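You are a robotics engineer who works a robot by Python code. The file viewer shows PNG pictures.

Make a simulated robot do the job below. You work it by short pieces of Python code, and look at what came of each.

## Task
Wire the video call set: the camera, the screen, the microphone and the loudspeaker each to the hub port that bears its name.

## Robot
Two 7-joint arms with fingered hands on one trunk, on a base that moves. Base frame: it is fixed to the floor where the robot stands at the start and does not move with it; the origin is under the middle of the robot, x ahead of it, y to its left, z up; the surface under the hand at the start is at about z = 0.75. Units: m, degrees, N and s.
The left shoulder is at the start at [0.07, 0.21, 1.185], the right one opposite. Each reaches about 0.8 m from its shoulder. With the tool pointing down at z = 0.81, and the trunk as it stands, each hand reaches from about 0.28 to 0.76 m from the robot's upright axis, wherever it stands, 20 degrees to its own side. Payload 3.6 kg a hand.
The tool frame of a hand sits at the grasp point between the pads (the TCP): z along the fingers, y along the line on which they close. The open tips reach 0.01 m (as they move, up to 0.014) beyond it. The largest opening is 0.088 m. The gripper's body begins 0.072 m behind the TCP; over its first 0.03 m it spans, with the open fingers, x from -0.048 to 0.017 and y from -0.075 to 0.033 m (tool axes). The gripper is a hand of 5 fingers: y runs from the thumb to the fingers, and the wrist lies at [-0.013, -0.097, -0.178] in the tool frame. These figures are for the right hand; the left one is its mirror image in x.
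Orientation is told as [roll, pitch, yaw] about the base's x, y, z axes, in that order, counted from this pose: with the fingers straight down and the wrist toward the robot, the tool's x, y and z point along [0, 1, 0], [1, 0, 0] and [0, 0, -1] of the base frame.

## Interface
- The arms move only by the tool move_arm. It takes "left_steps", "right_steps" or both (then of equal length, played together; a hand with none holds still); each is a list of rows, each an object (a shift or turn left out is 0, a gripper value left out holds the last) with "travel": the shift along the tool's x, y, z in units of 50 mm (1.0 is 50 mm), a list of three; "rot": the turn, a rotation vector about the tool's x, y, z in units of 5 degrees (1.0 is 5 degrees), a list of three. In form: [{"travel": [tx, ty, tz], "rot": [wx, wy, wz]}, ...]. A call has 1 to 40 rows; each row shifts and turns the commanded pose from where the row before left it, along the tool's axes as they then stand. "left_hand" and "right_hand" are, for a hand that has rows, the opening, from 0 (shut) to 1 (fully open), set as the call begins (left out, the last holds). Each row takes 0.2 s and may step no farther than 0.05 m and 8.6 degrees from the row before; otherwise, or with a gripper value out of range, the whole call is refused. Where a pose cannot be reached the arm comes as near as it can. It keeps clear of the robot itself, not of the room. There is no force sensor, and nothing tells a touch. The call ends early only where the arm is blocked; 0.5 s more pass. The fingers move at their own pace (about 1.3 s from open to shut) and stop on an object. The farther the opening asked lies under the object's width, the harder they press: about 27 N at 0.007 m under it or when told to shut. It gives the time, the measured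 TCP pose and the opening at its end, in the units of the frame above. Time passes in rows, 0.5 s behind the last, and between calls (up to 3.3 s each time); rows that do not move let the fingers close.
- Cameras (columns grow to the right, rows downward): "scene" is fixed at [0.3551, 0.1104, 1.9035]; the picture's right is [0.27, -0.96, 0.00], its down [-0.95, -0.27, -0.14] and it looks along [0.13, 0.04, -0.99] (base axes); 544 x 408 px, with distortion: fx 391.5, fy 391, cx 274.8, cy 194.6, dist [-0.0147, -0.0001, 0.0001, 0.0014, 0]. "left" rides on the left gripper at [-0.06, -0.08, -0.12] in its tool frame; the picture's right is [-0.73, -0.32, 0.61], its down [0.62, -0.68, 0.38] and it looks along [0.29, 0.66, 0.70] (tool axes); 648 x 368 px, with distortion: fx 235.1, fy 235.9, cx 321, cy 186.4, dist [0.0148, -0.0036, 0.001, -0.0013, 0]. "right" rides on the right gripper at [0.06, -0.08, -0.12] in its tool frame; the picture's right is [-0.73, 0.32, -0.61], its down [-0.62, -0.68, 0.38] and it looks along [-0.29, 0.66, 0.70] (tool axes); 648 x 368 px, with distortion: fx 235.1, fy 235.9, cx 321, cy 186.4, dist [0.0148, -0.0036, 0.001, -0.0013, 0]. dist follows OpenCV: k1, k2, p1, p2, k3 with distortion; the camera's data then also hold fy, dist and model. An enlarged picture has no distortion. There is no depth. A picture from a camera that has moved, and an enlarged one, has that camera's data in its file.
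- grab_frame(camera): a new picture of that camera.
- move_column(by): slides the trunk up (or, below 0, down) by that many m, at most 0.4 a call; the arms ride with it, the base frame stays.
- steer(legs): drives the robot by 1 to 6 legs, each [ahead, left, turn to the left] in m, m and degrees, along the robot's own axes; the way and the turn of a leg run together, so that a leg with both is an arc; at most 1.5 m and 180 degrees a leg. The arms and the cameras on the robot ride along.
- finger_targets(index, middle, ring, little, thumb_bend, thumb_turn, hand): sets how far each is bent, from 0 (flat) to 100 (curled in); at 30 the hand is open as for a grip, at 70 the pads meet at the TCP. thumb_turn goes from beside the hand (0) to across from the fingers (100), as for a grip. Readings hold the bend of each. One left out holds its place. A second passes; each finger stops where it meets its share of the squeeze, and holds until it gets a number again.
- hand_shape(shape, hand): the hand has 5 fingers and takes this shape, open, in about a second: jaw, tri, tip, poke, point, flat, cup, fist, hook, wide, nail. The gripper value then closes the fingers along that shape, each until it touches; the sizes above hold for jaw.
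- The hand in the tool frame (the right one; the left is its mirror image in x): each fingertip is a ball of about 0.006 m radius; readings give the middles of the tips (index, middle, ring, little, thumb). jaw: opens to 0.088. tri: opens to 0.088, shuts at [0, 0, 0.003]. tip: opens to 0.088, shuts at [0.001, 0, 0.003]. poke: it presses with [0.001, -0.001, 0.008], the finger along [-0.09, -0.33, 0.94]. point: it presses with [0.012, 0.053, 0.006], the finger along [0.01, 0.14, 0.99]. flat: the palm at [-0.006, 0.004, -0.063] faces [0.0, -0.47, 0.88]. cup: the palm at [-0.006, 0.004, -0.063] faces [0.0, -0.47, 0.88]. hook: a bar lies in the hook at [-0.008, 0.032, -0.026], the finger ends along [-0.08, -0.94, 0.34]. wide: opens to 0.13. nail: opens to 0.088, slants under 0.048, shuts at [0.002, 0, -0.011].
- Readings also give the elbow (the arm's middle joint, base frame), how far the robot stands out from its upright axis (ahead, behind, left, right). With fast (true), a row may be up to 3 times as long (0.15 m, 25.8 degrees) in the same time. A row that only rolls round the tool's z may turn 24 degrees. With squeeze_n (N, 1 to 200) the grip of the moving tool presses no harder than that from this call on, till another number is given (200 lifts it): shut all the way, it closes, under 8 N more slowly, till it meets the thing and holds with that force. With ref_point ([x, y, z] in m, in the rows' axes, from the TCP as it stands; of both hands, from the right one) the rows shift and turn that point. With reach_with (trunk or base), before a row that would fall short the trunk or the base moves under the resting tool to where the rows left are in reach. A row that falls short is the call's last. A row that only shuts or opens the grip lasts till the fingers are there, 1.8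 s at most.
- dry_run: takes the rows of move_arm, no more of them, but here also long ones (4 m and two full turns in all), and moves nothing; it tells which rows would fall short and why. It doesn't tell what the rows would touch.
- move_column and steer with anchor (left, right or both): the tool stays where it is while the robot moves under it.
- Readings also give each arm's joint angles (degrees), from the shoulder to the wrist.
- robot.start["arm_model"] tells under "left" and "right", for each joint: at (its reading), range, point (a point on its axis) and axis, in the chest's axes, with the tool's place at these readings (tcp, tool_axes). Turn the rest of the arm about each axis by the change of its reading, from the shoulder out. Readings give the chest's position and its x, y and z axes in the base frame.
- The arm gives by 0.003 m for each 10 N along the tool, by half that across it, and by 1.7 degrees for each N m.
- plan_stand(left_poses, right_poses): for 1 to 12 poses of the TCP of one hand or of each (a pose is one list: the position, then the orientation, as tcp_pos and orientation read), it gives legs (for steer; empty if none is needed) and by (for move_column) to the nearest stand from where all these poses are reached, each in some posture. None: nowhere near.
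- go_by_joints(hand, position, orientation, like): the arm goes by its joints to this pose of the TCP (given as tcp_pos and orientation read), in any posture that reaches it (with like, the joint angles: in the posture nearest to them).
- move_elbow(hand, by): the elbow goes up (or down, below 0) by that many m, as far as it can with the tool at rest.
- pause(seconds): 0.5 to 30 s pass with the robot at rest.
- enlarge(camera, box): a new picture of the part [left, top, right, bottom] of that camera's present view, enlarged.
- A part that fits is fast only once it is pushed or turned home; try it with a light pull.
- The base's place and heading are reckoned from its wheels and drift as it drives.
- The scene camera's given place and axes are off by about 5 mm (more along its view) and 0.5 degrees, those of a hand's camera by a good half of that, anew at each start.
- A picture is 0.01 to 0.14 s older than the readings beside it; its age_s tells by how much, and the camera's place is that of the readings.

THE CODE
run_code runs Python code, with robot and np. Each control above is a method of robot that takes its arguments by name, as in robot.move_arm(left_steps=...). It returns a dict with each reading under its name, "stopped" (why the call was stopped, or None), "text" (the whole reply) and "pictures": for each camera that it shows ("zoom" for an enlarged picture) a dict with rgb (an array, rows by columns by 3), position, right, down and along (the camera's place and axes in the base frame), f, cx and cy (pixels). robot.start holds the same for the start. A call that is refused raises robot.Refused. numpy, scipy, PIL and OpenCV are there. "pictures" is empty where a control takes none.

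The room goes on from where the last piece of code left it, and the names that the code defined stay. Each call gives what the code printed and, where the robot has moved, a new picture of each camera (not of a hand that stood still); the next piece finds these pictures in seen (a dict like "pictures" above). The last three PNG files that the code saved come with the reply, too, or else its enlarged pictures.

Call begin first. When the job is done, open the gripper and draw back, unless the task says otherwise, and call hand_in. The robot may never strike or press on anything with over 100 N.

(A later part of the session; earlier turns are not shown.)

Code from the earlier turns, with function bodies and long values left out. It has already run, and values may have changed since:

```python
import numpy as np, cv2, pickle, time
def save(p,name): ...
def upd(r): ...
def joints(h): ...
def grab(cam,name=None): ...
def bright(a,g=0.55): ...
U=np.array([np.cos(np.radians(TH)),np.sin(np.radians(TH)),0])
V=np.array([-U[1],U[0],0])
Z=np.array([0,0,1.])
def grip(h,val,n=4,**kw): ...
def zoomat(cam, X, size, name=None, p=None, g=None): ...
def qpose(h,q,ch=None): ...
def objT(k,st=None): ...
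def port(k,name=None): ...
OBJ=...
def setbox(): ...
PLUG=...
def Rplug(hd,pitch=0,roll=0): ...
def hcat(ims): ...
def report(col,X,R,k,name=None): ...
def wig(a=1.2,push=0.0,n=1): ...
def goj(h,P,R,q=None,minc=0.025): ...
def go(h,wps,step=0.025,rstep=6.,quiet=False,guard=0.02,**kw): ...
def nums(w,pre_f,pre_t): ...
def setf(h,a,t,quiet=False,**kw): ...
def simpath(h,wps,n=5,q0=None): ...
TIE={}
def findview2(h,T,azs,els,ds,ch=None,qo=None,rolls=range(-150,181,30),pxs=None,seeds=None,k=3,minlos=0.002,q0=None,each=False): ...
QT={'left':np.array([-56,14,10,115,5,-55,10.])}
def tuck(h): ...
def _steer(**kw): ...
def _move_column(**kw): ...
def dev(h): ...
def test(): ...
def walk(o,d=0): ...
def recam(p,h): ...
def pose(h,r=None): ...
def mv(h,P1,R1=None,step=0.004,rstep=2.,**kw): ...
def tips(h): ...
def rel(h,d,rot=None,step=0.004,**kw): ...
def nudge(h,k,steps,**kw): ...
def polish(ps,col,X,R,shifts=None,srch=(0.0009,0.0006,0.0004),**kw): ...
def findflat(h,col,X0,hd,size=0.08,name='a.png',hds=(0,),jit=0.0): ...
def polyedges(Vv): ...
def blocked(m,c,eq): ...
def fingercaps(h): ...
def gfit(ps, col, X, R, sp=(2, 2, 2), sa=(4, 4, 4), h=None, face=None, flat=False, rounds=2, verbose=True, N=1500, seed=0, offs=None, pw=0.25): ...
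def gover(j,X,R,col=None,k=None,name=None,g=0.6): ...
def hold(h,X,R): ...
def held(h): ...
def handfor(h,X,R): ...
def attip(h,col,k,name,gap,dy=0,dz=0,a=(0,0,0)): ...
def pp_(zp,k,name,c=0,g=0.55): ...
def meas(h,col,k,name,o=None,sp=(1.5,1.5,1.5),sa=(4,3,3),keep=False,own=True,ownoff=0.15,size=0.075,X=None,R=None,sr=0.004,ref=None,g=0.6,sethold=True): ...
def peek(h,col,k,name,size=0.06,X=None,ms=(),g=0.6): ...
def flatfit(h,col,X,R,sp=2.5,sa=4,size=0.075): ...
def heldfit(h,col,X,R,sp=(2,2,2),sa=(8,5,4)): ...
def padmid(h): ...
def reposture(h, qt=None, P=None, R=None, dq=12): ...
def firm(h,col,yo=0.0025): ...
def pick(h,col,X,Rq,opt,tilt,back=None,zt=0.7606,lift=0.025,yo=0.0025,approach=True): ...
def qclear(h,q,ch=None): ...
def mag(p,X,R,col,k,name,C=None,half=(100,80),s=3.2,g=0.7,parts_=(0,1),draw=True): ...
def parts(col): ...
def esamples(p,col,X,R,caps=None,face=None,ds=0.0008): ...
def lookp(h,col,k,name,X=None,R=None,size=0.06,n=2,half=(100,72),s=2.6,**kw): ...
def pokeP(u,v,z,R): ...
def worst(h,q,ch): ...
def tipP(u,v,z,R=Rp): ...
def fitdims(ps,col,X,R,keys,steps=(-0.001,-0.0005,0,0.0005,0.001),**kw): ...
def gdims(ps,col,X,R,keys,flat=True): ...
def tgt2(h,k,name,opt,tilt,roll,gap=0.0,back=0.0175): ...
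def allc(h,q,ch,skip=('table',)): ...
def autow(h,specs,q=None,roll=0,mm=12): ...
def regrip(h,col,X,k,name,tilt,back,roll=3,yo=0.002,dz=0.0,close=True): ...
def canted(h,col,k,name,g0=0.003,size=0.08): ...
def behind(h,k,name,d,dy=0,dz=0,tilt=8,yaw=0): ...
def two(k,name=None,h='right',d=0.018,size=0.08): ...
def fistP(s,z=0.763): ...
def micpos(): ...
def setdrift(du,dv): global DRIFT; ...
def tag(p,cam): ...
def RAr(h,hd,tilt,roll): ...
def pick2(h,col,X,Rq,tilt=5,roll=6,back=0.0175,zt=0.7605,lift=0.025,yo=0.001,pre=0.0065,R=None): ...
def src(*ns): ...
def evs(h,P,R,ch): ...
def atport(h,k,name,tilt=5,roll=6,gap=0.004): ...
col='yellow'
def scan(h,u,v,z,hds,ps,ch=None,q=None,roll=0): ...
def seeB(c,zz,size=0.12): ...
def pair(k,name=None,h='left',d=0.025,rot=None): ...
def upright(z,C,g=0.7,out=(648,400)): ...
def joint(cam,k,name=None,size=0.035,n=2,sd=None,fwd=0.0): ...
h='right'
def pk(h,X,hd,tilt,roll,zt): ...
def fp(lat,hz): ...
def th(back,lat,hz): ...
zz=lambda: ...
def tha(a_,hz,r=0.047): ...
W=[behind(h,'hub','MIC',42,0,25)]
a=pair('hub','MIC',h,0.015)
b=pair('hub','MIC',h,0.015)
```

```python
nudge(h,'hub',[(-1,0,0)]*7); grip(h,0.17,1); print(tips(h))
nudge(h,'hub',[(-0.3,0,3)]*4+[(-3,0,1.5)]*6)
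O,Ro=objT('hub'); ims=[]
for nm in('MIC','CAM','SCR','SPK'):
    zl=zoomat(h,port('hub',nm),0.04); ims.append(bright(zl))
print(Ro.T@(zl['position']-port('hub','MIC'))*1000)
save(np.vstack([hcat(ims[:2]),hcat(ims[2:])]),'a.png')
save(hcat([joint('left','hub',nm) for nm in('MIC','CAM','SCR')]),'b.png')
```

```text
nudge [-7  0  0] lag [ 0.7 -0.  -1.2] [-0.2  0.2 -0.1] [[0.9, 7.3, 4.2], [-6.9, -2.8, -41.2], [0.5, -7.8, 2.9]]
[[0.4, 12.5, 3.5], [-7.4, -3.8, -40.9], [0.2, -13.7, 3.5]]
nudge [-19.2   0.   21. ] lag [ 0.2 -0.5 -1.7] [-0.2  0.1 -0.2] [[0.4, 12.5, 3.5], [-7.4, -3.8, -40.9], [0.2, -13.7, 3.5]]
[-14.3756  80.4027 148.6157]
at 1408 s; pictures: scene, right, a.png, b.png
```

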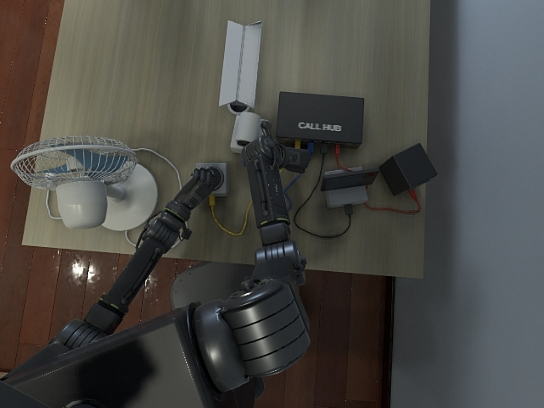

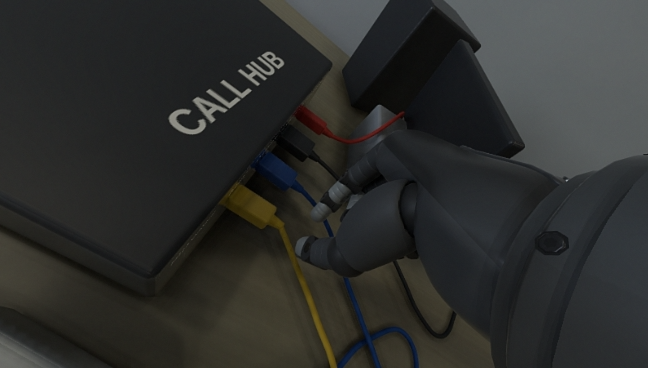

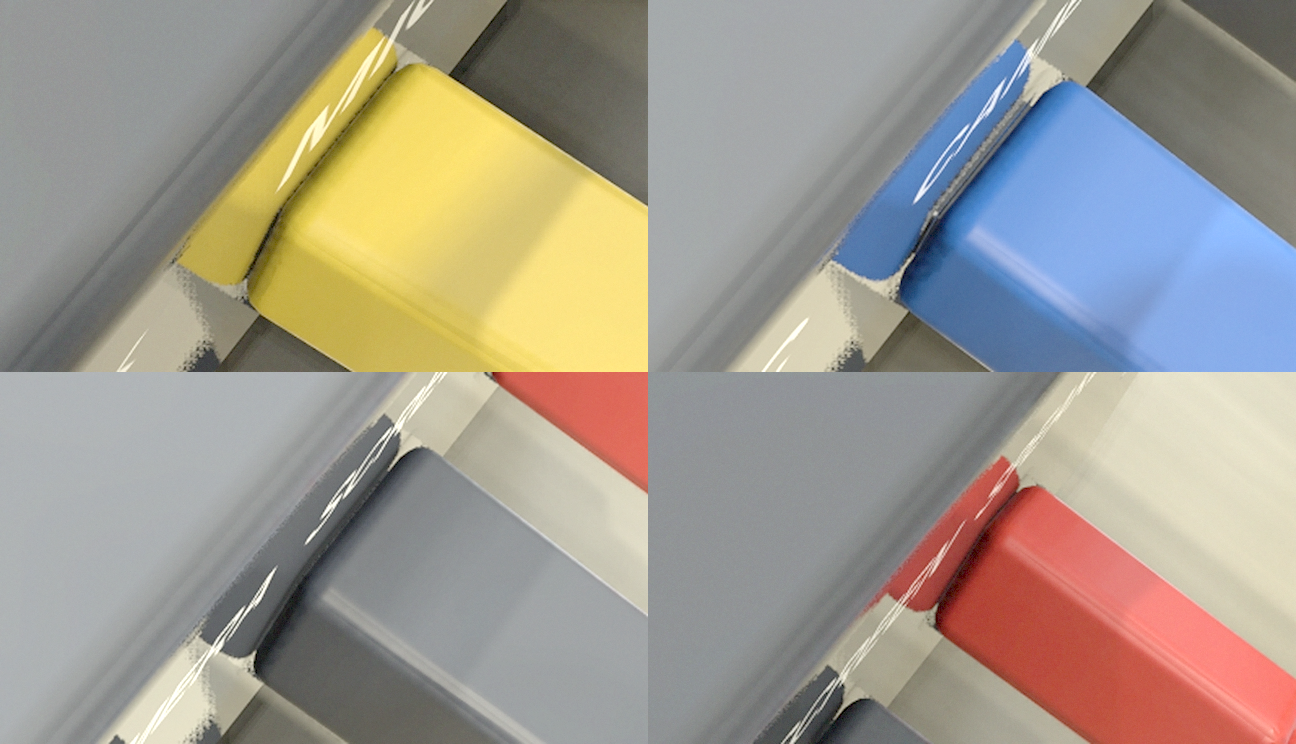

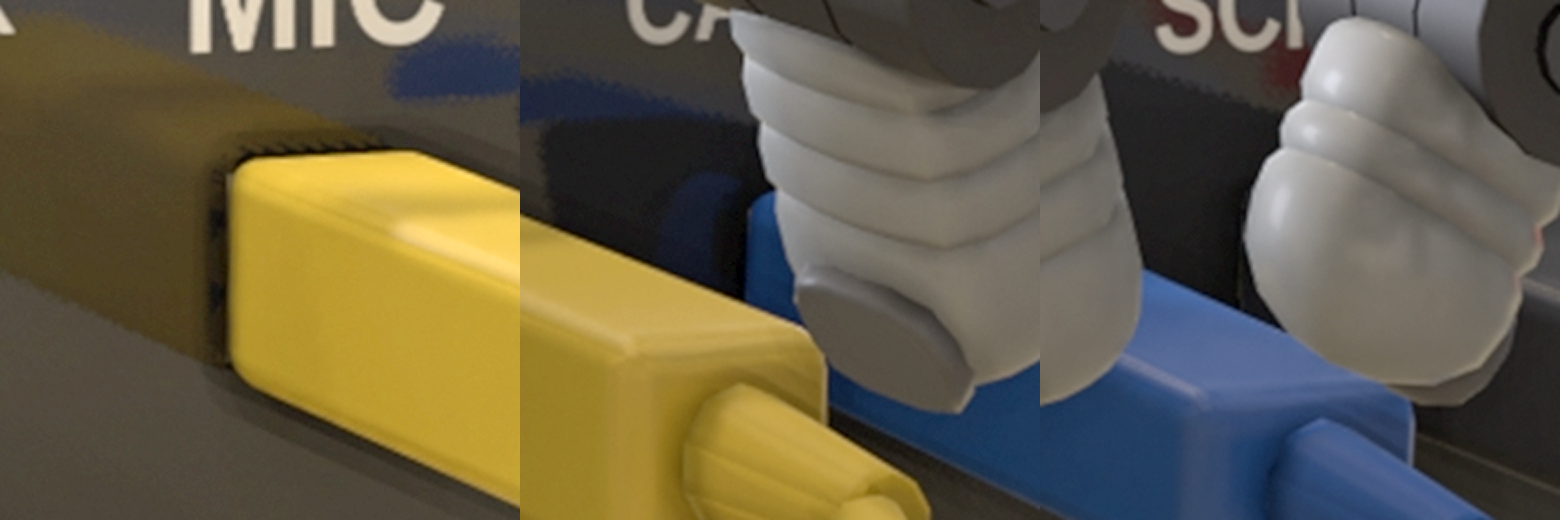

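```python
def behind2(h,k,name,d,dy=0,dz=0,tilt=8,yaw=0,roll=0):
    O,Ro=objT(k); R=RAr(h,OBJ[k][2]+yaw,tilt,roll); return port(k,name)+Ro@np.array([-d,dy,dz])/1000-R@np.array([0,0,0.003]),R
W=[behind2(h,'hub','CAM',42,10,24,roll=2,yaw=4),behind2(h,'hub','CAM',39,0,20,roll=4,yaw=4)]; W2=[behind2(h,'hub','CAM',38,0,1,roll=5,yaw=3),behind2(h,'hub','CAM',29,0,1,roll=5,yaw=3)]
simpath(h,W+W2); go(h,W,step=0.005,rstep=1.5)
mv(h,*W2[0],0.003); a=pair('hub','CAM',h); print(dev(h),joints(h))
grip(h,0.04,1); print(tips(h)); save(np.vstack([a,pair('hub','CAM',h)]),'a.png')
```

```text
[ 0.653 -0.048  0.811] [  4.  11.   8.  67. -30. -77. 114.] m4 (0.024, 'hub') err 0.0001
[ 0.656 -0.058  0.807] [  5.  12.   7.  64. -31. -76. 115.] m5 (0.02, 'hub') err 0.0000
[ 0.657 -0.058  0.788] [  8.  12.   6.  55. -33. -73. 119.] m8 (0.019, 'hub') err 0.0001
[ 0.666 -0.058  0.788] [ 10.  12.   6.  52. -34. -72. 120.] m9 (0.01, 'hub') err 0.0000
right at uvz [ 0.6563 -0.0582  0.8075] err mm [-0.  0.  0.] q [  5.  12.   8.  64. -31. -76. 114.] (0.041, 'cambarrel')
(array([-0.1,  0.4, -0.6]), array([0.09, 0.4 , 0.17])) [  7.9  11.8   7.   56.2 -33.3 -72.7 118.3]
[[0.8, 6.0, 2.9], [-7.1, -1.6, -45.0], [-0.1, -7.3, 1.3]]
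at 1414 s; pictures: scene, right, a.png
```

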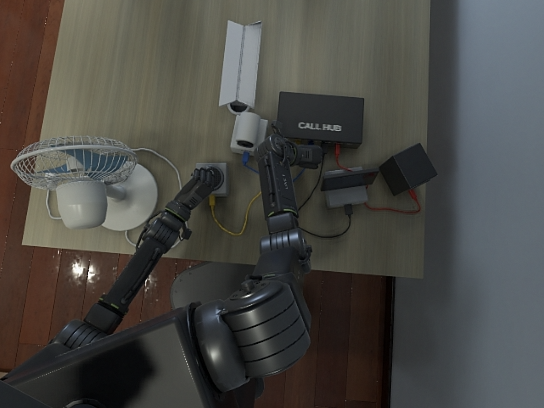

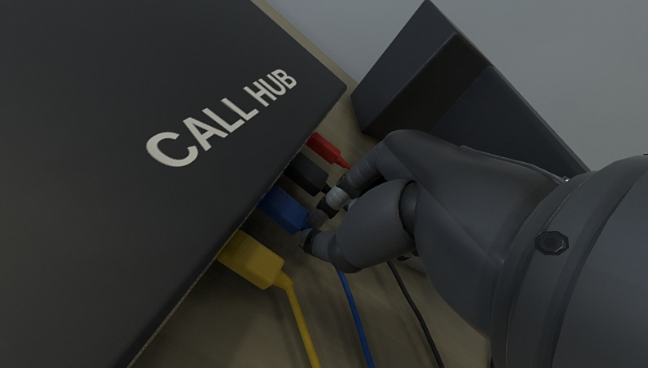

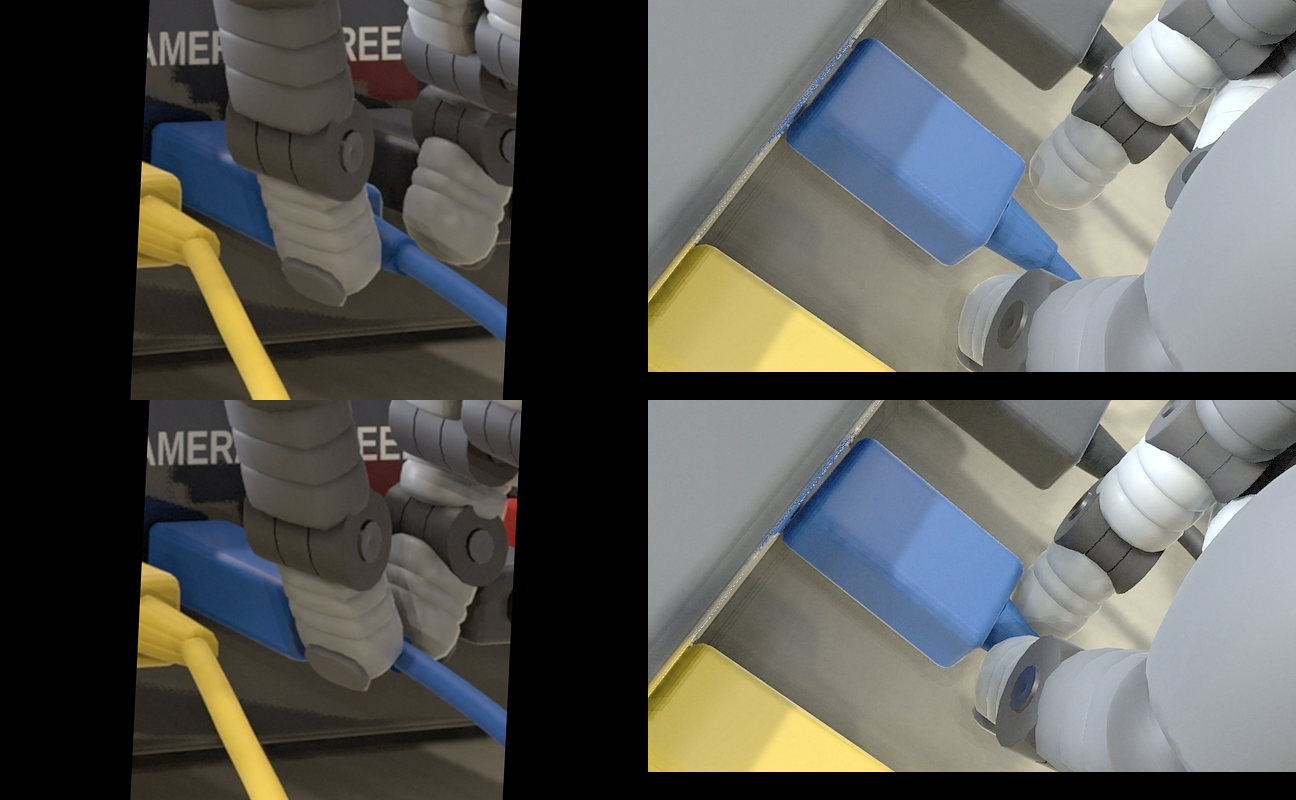

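```python
nudge(h,'hub',[(1,0,-0.5)]*2+wig(0.6,4,1)); a=pair('hub','CAM',h,0.015)
nudge(h,'hub',wig(0.5,2.0,1)); save(np.vstack([a,pair('hub','CAM',h,0.015)]),'a.png')
```

```text
nudge [ 6.  0. -1.] lag [-3.7 -0.3 -0.2] [ 0.2  0.1 -0.1] [[1.0, 7.4, 2.6], [-7.3, -2.3, -45.5], [-0.8, -8.0, 1.1]]
nudge [2. 0. 0.] lag [-4.9 -0.7 -0.7] [ 0.2  0.2 -0.2] [[1.0, 7.4, 2.6], [-7.3, -2.3, -45.5], [-0.8, -8.0, 1.1]]
at 1418 s; pictures: scene, right, a.png
```

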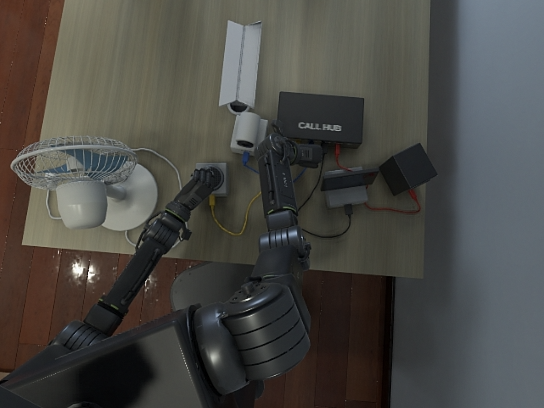

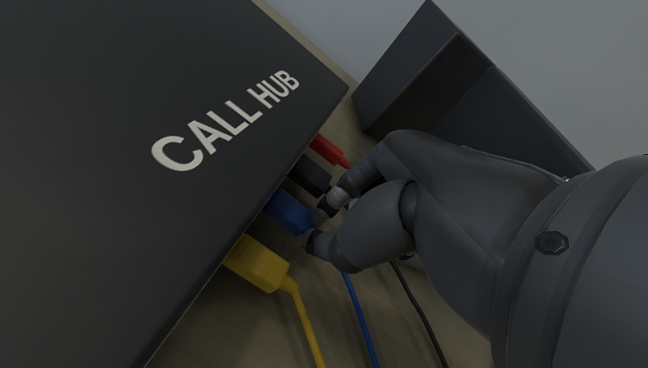

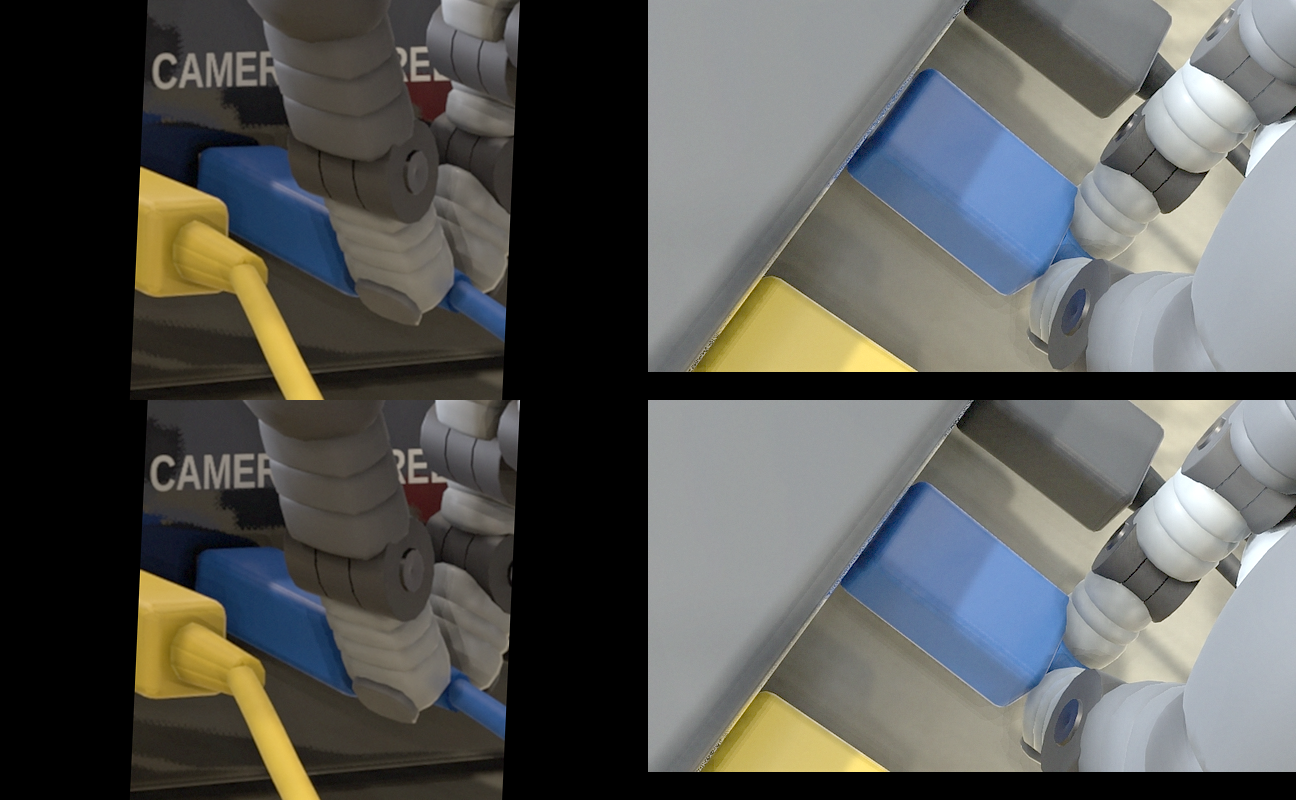

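```python
nudge(h,'hub',[(-1,0,0)]*7); grip(h,0.17,1)
za=dict(zoomat('left',port('hub','CAM')-Ro[:,0]*0.02,0.09),**TIE['left']); zr=zoomat(h,port('hub','CAM')-Ro[:,0]*0.016,0.07)
X,R=gfit([za,zr],'blue',port('hub','CAM')-Ro[:,0]*0.0005,Rplug(-1,3),(0.5,0.5,0.5),(2,4,3),h=h,face=(port('hub','CAM'),Ro[:,0]),offs=[0.3,0.5],N=800); report('blue',X,R,'hub','CAM')
save(hcat([gover(0,X,R),gover(1,X,R)]),'a.png'); print(Ro.T@(pose(h)[0]-port('hub','CAM'))*1000)
```

```text
nudge [-7  0  0] lag [ 0.3 -1.5 -0.6] [ 0.1  0.2 -0. ] [[1.0, 7.4, 2.6], [-7.3, -2.3, -45.5], [-0.1, -7.0, 0.9]]
gfit 213 [46, 166] [ 0.6955 -0.0588  0.7852] [-0.4  6.2 -2.3] moved [0.3 0.3 0.7] [-2.2 -3.2  0.5] offs [-0.1  0.1  0.4 -0.6]
TIP (in,left,up) mm [8.67 0.36 1.65] FRONT [-0.28  0.27  0.68] ypr [ 0.6  6.2 -2.3]
[-37.4305   0.2367   2.9595]
at 1421 s; pictures: scene, right, a.png
```

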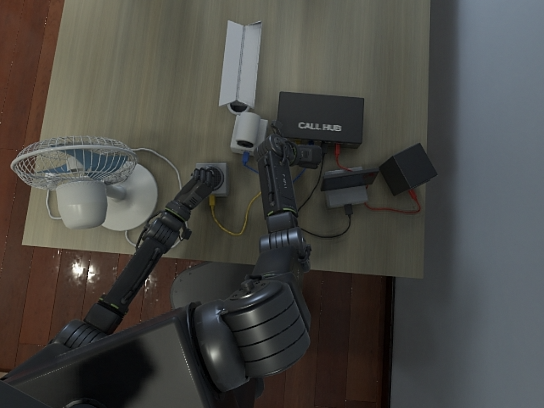

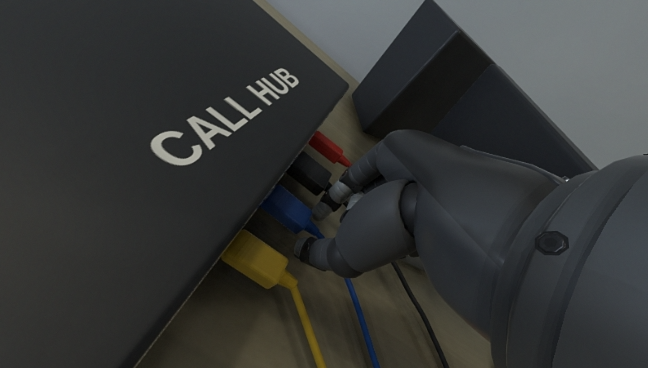

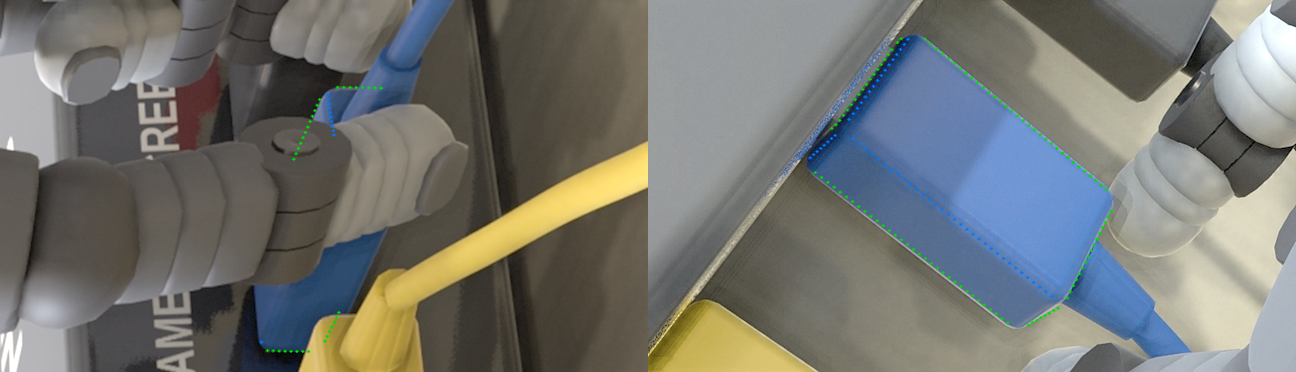

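```python
nudge(h,'hub',[(0,0,-1)]*4); grip(h,0.04,1); print(tips(h)); a=pair('hub','CAM',h,0.02)
nudge(h,'hub',[(0.3,0,1)]*4); b=pair('hub','CAM',h,0.02)
nudge(h,'hub',wig(0.5,5,1)); save(np.vstack([a,b,pair('hub','CAM',h,0.02)]),'a.png')
```

```text
nudge [ 0  0 -4] lag [-1.2  0.   0. ] [0.2 0.1 0.2] [[-0.1, 14.2, 4.5], [-7.3, -3.5, -40.1], [-0.2, -15.0, 3.8]]
[[0.3, 5.9, 3.7], [-6.9, -2.4, -41.9], [-0.3, -6.5, 2.6]]
nudge [1.2 0.  4. ] lag [-0.  -0.3 -1.6] [0.2 0.1 0.1] [[0.5, 7.2, 3.0], [-6.6, -3.3, -43.0], [-0.3, -6.5, 2.6]]
nudge [5. 0. 0.] lag [-3.5  1.3 -3.3] [ 0.2  0.3 -0.1] [[0.4, 8.9, 3.8], [-6.4, -3.1, -39.2], [-1.3, -7.9, 3.0]]
at 1426 s; pictures: scene, right, a.png
```

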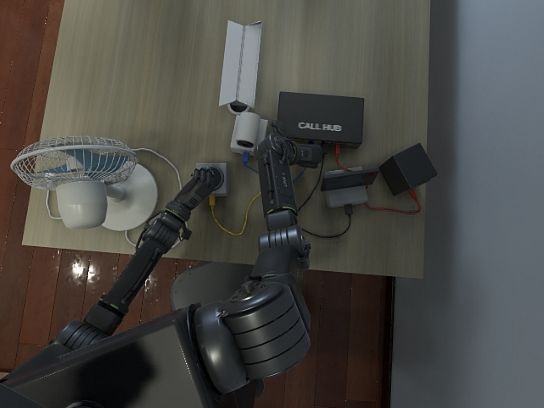

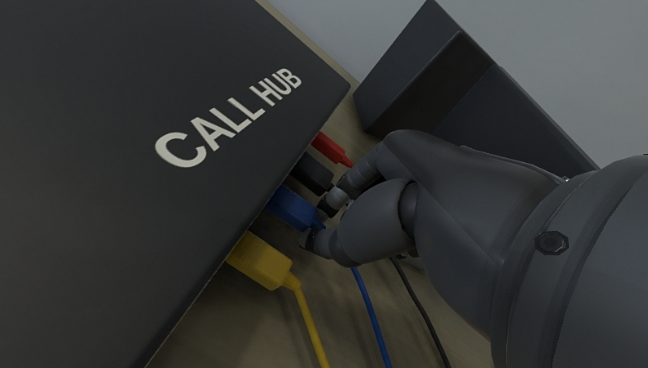

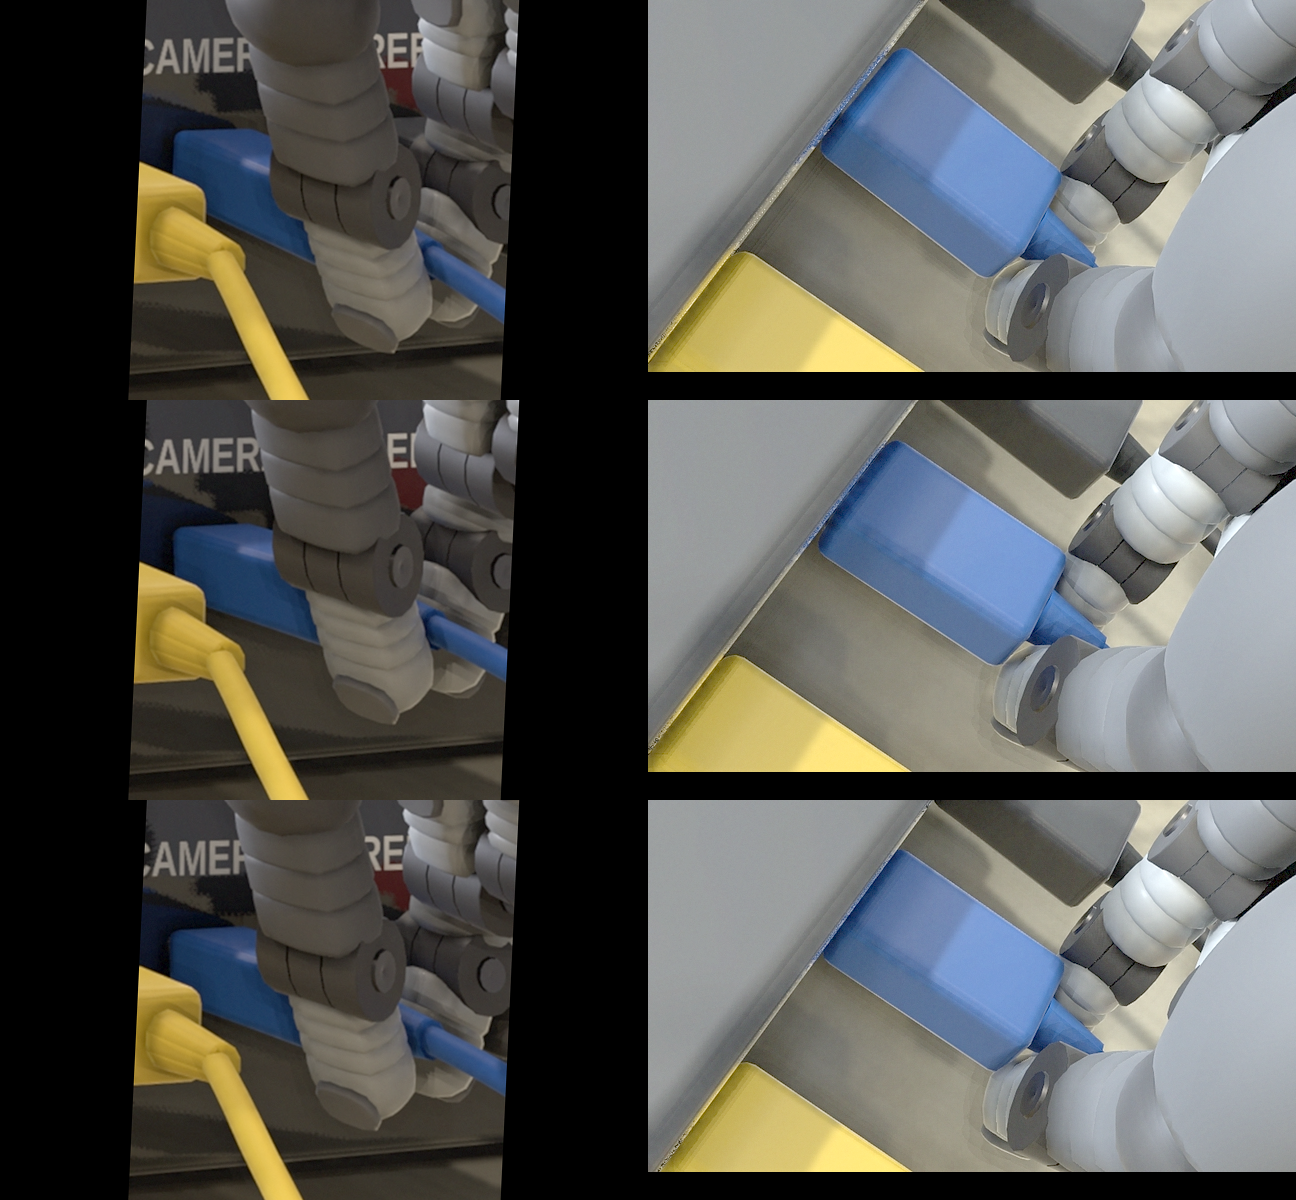

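```python
nudge(h,'hub',[(0.4,0,-0.7)]*3+wig(0.3,0.6,1)); a=pair('hub','CAM',h,0.02)
nudge(h,'hub',[(-1,0,0)]*6); grip(h,0.17,1)
nudge(h,'hub',[(-0.3,0,3)]*4+[(-3,0,1.8)]*6)
def edge4():
    ims=[bright(zoomat(h,port('hub',nm),0.04)) for nm in('MIC','CAM','SCR','SPK')]; return np.vstack([hcat(ims[:2]),hcat(ims[2:])])
save(edge4(),'a.png'); save(np.vstack([a,pair('hub','CAM',h,0.02)]),'b.png'); print(Ro.T@(grab(h)['position']-port('hub','MIC'))*1000)
```

```text
nudge [ 1.8  0.  -2.1] lag [-5.1 -0.7 -1.4] [ 0.1  0.3 -0.2] [[0.4, 8.9, 3.8], [-6.4, -3.1, -39.2], [-1.3, -7.9, 3.0]]
nudge [-6  0  0] lag [ 0.6  0.9 -1.1] [ 0.2  0.2 -0. ] [[0.4, 8.9, 3.8], [-6.4, -3.1, -39.2], [0.1, -7.4, 3.2]]
nudge [-19.2   0.   22.8] lag [-0.5  0.6 -1.8] [ 0.2  0.2 -0. ] [[0.2, 14.5, 3.0], [-7.3, -3.0, -39.1], [0.0, -13.7, 1.8]]
[-17.8034  54.1995 140.2248]
at 1434 s; pictures: scene, right, a.png, b.png
```

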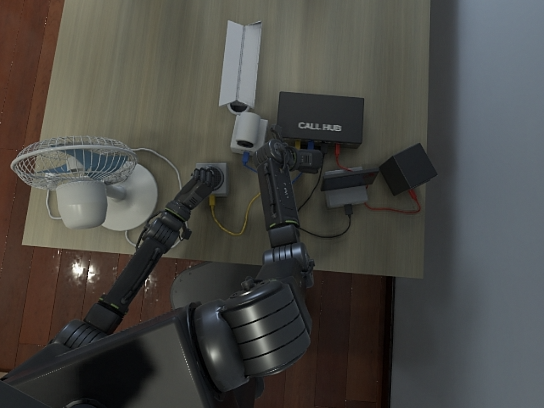

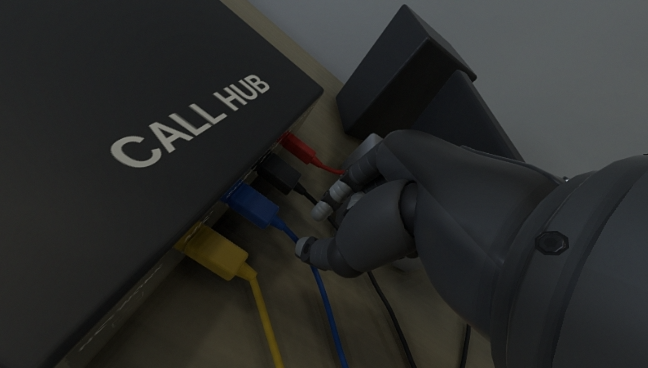

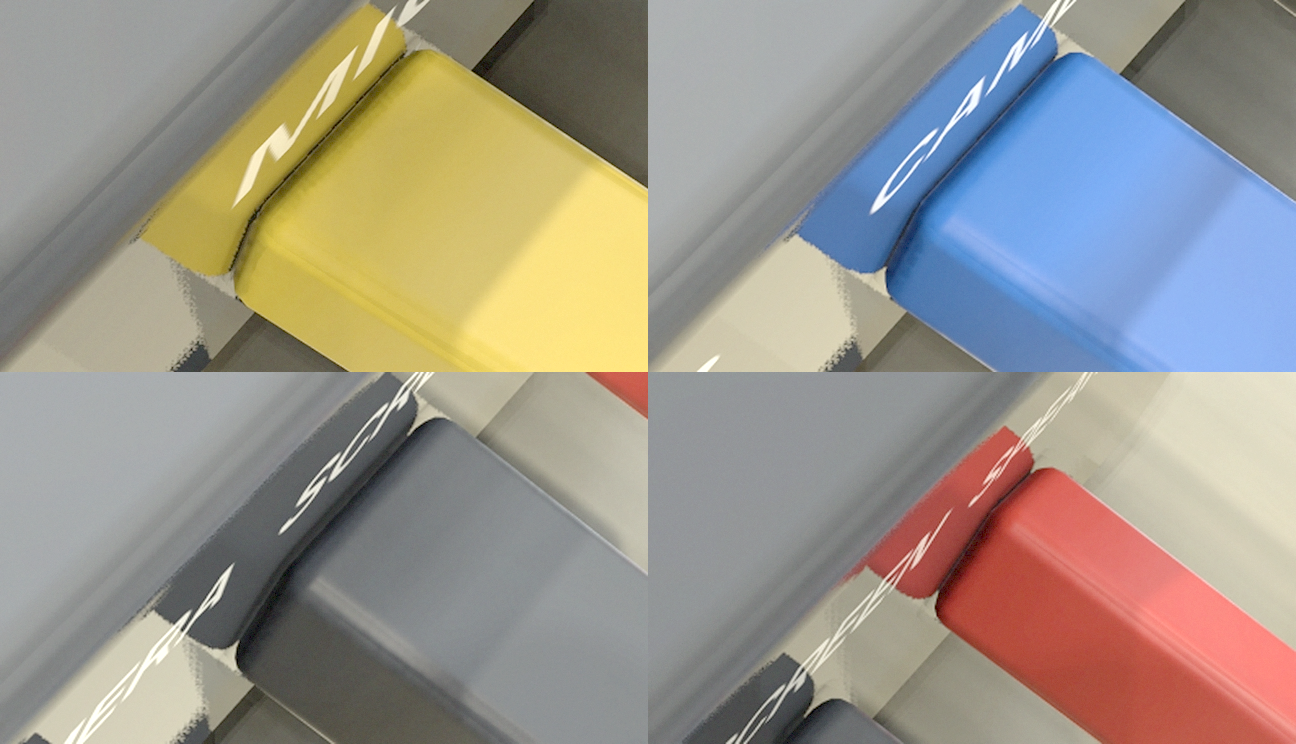

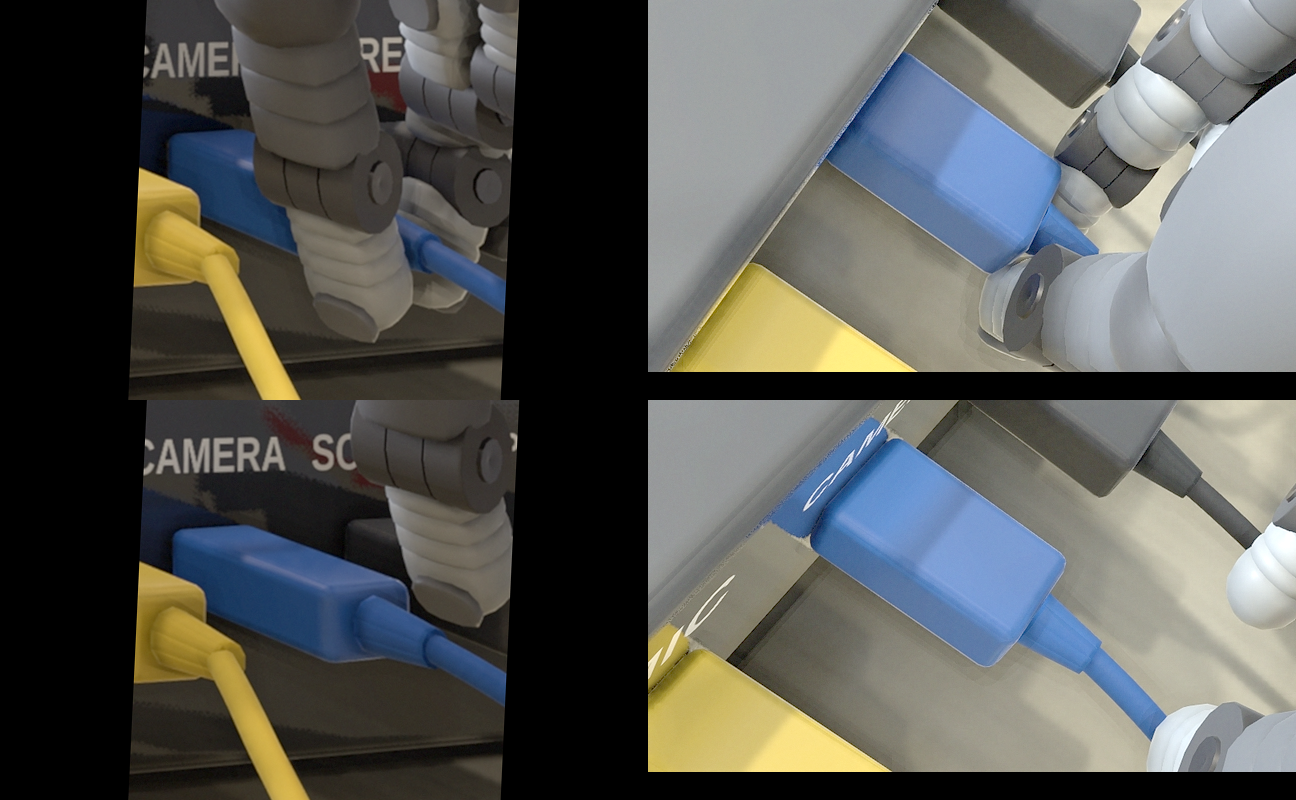

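```python
P,R=pose(h); W=[(P+Z*0.03-U*0.012+V*0.01,RAr(h,12,8,0)),(P+Z*0.10-U*0.02+V*0.02,RAr(h,40,8,-10))]; simpath(h,W); go(h,W,step=0.008,rstep=3)
def edgeview(h,k,name=None,ds=(0.17,0.21,0.26),els=(45,60),off=(6,),k_=4,ch=None,qo=None):
    a=OBJ[k][2]; azs=[a+s*(90+o/np.cos(np.radians(55))) for s in(1,-1) for o in off]
    return findview2(h,port(k,name)-objT(k)[1][:,0]*0.004+Z*0.004,azs,els,ds,k=k_,each=True,minlos=-0.01,ch=ch,qo=qo,seeds=[np.array([20,30,-60,80,20,-40,60.])])
print('left mic'); vlm=edgeview('left','mic'); print('right cam'); vrc=edgeview('right','cam'); print('right scr'); vrs=edgeview('right','scr'); print('right spk'); vrk=edgeview('right','spk',ds=(0.2,0.26,0.34))
z=zoomat('left',port('mic')-U*0.015,0.08); save(upright(z,port('mic')-U*0.015),'a.png')
```

```text
[ 0.629 -0.048  0.838] [ -6.  12.   9.  84. -25. -78. 104.] m3 (0.013, 'screen') err 0.0000
[ 0.621 -0.038  0.908] [-18.  23.  12. 106.   1. -76.  76.] m5 (0.012, 'screen') err 0.0000
right at uvz [ 0.6211 -0.0379  0.9082] err mm [ 0. -0. -0.] q [-18.  21.  14. 106.   0. -76.  74.] (0.153, 'screen')
left mic
0.02 (np.float64(104.46068077372658), 60, 0.17, 150, (430, 150)) tcp [0.468 0.177 0.846] [ 10.  -4. -51.  69.  38. -67. 157.] (0.013, 'fanhead') gap 0.228
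-0.44 (np.float64(104.46068077372658), 45, 0.17, 150, (422, 80)) tcp [0.481 0.181 0.888] [  5.  -3. -36.  66.  68. -63. 130.] (-0.004, 'fanhead') gap 0.223
right cam
1.08 (np.float64(-106.76068077372658), 60, 0.21, 120, (120, 280)) tcp [0.579 0.025 0.819] [-13.  38. -15.  91.  25. -66. 128.] (0.044, 'screen') gap 0.146
1.05 (np.float64(-106.76068077372658), 45, 0.21, 150, (120, 280)) tcp [0.546 0.053 0.808] [-16.  36. -11.  86.  50. -61. 136.] (0.044, 'table') gap 0.151
0.99 (np.float64(94.16068077372658), 60, 0.26, 180, (120, 280)) tcp [0.74  0.217 0.901] [ 39.  19. -47.  57.  19. -68.  -7.] (0.043, 'plate') gap 0.084
0.27 (np.float64(94.16068077372658), 45, 0.26, -150, (120, 280)) tcp [0.734 0.208 0.912] [  63.   12. -111.   48.   41.  -74.   48.] (0.019, 'fanhead') gap 0.086
right scr
1.15 (np.float64(112.86068077372659), 60, 0.17, -30, (212, 150)) tcp [ 0.449 -0.208  0.831] [-40.  22.  18.  97.  -8. -68.  75.] (0.051, 'screen') gap 0.274
1.10 (np.float64(112.86068077372659), 45, 0.17, 0, (212, 150)) tcp [ 0.431 -0.172  0.802] [-34.   2.  21.  92. -39. -64. 109.] (0.042, 'table') gap 0.221
1.05 (np.float64(-88.06068077372657), 60, 0.21, 120, (120, 280)) tcp [ 0.483 -0.298  0.819] [-34.  36.  34.  59.  60. -51.  37.] (0.046, 'speaker') gap 0.343
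0.93 (np.float64(-88.06068077372657), 45, 0.26, 180, (120, 280)) tcp [ 0.423 -0.284  0.876] [-34.  74. -35.  52. 136. -60.  77.] (0.049, 'speaker') gap 0.373
right spk
1.12 (np.float64(131.86068077372659), 60, 0.26, -30, (110, 150)) tcp [ 0.455 -0.378  0.921] [-51.  28.  39.  94.  -1. -60.  77.] (0.094, 'speaker') gap 0.336
1.12 (np.float64(131.86068077372659), 45, 0.26, -30, (220, 80)) tcp [ 0.436 -0.345  0.883] [-52.  29.  31.  93.  -1. -55.  64.] (0.082, 'speaker') gap 0.337
at 1439 s; pictures: scene, right, a.png
```

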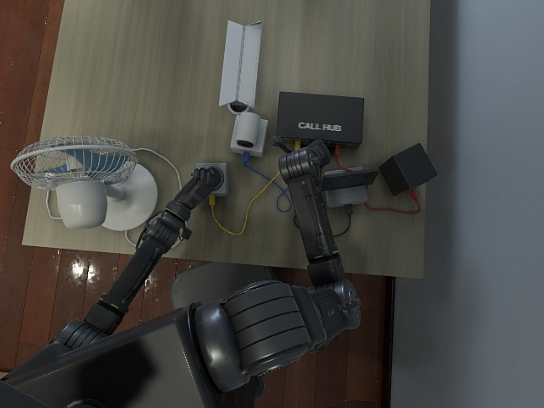

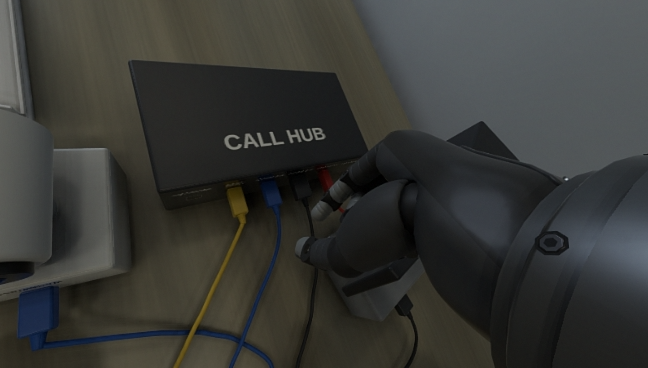

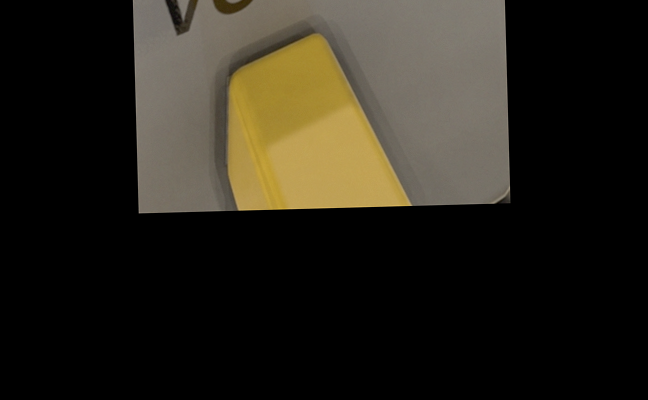

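```python
goj('left',*qpose('left',QT['left']),QT['left'],minc=0.035)
OBJ['scr']=np.array([0.5185,-0.177,11.6]); OBJ['spk']=np.array([0.5785,-0.355,30.6]); setbox()
def edge(h,k,name=None,size=0.04):
    z=zoomat(h,port(k,name)+Z*0.002,size); O,Ro=objT(k); print(k,'cam rel',(Ro.T@(z['position']-port(k,name))*1000).round(0)); return bright(z)
goj(h,*vrc[0],minc=0.025); e1=edge(h,'cam')
goj(h,*vrs[0],minc=0.03); e2=edge(h,'scr')
goj(h,*vrk[0],minc=0.03); e3=edge(h,'spk')
save(np.vstack([hcat([e1,e2]),hcat([e3,e3*0])]),'a.png')
```

```text
left goj legs 2 (0.038, 'fanbase') uvz [0.0442 0.5321 0.8356] q [-56.  14.  10. 115.   5. -55.  10.] dq 0 (0.142, 'body')
right goj legs 1 (0.038, 'screen') uvz [0.5789 0.0245 0.8189] q [-14.  36. -13.  91.  24. -66. 126.] dq 3 (0.047, 'screen')
cam cam rel [ -24. -101.  183.]
right goj legs 2 (0.038, 'table') uvz [ 0.4491 -0.2079  0.8306] q [-40.  20.  20.  97.  -8. -67.  73.] dq 2 (0.053, 'screen')
scr cam rel [-21.  86. 148.]
right goj legs 1 (0.053, 'screen') uvz [ 0.4545 -0.3777  0.9208] q [-48.  26.  41.  93.  -1. -60.  72.] dq 4 (0.092, 'speaker')
spk cam rel [-27. 129. 226.]
at 1449 s; pictures: scene, right, left, a.png
```

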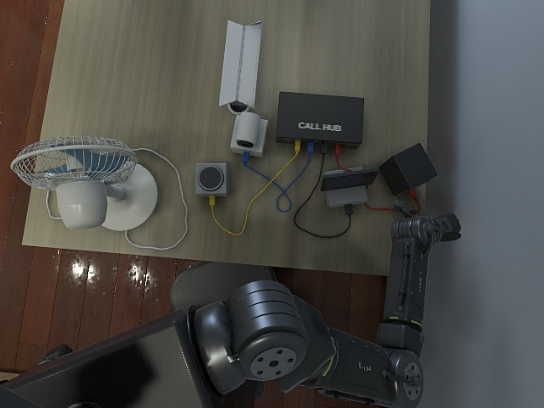

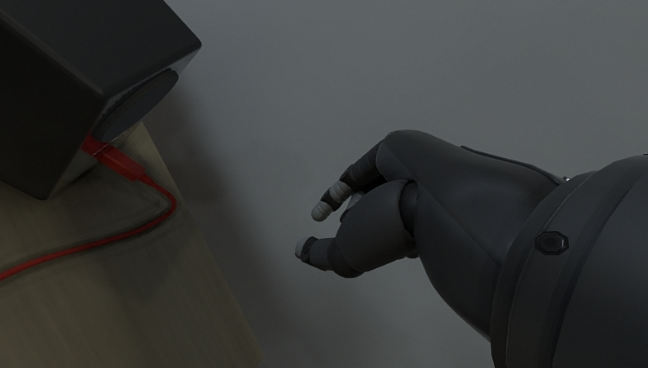

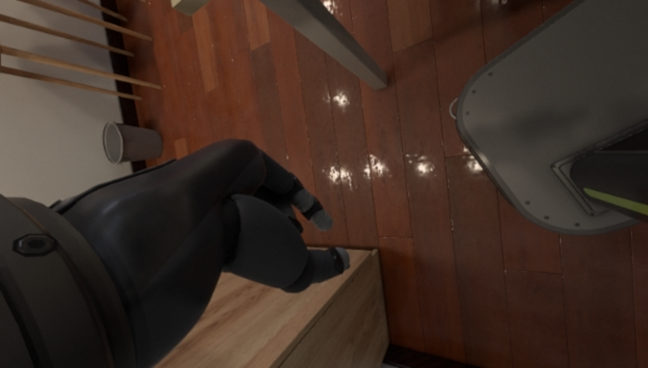

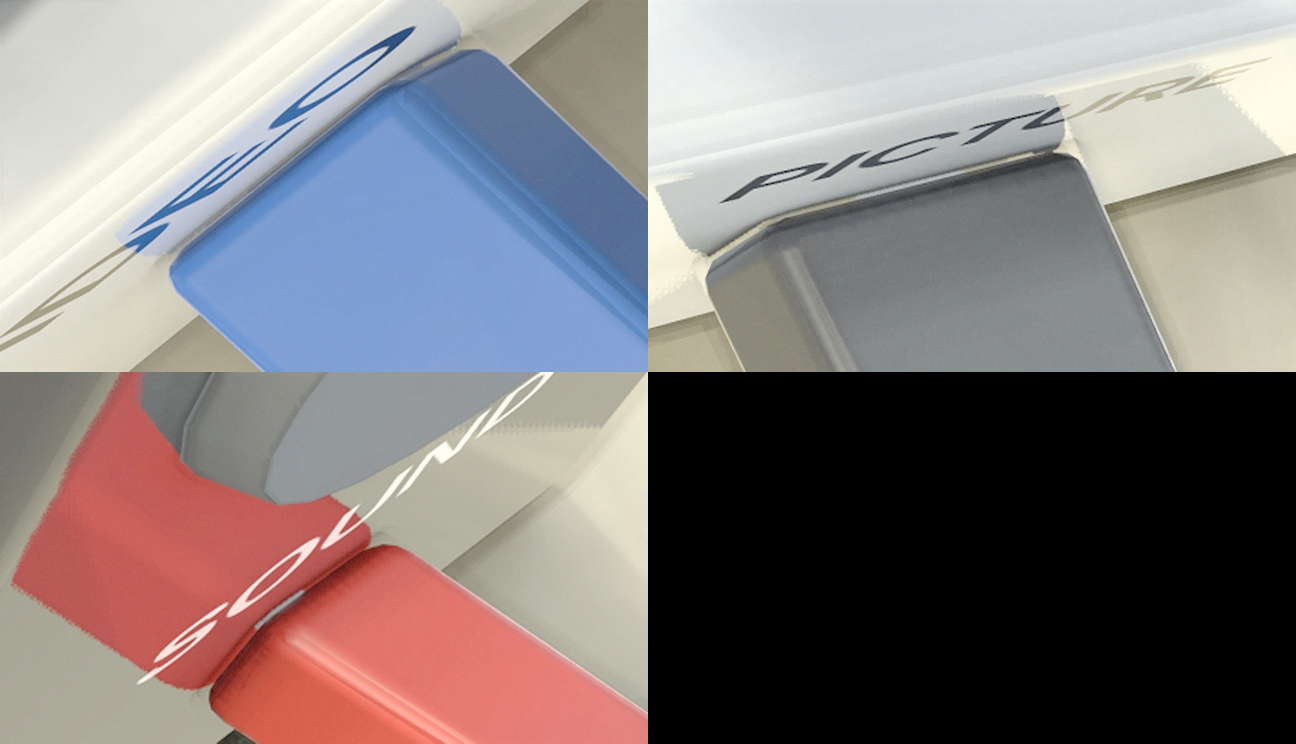

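```python
vrm=edgeview('right','mic',k_=4)
goj(h,*vrm[0],minc=0.03); e4=edge(h,'mic'); z=zoomat(h,port('mic')-U*0.02,0.09)
save(hcat([e4,bright(z)]),'a.png')
```

```text
1.12 (np.float64(-96.46068077372658), 60, 0.26, 90, (120, 280)) tcp [0.513 0.065 0.859] [-31.   9.   9. 111.   6. -58.  72.] (0.094, 'screen') gap 0.332
1.12 (np.float64(-96.46068077372658), 45, 0.26, 120, (120, 280)) tcp [0.463 0.063 0.822] [-32.   1.  19. 104.  23. -63.  79.] (0.058, 'table') gap 0.320
0.54 (np.float64(104.46068077372658), 60, 0.17, -120, (120, 280)) tcp [0.586 0.191 0.868] [ -2.  -6. -16.  83. -54. -73.  37.] (0.025, 'fanhead') gap 0.311
-0.83 (np.float64(104.46068077372658), 45, 0.17, -120, (120, 280)) tcp [0.581 0.213 0.876] [  2. -16. -12.  69. -78. -75.  39.] (-0.022, 'fanhead') gap 0.288
right goj legs 2 (0.057, 'table') uvz [0.5133 0.0654 0.859 ] q [-32.  10.   8. 111.   6. -58.  73.] dq 1 (0.095, 'screen')
mic cam rel [ -29. -126.  226.]
at 1452 s; pictures: scene, right, a.png
```

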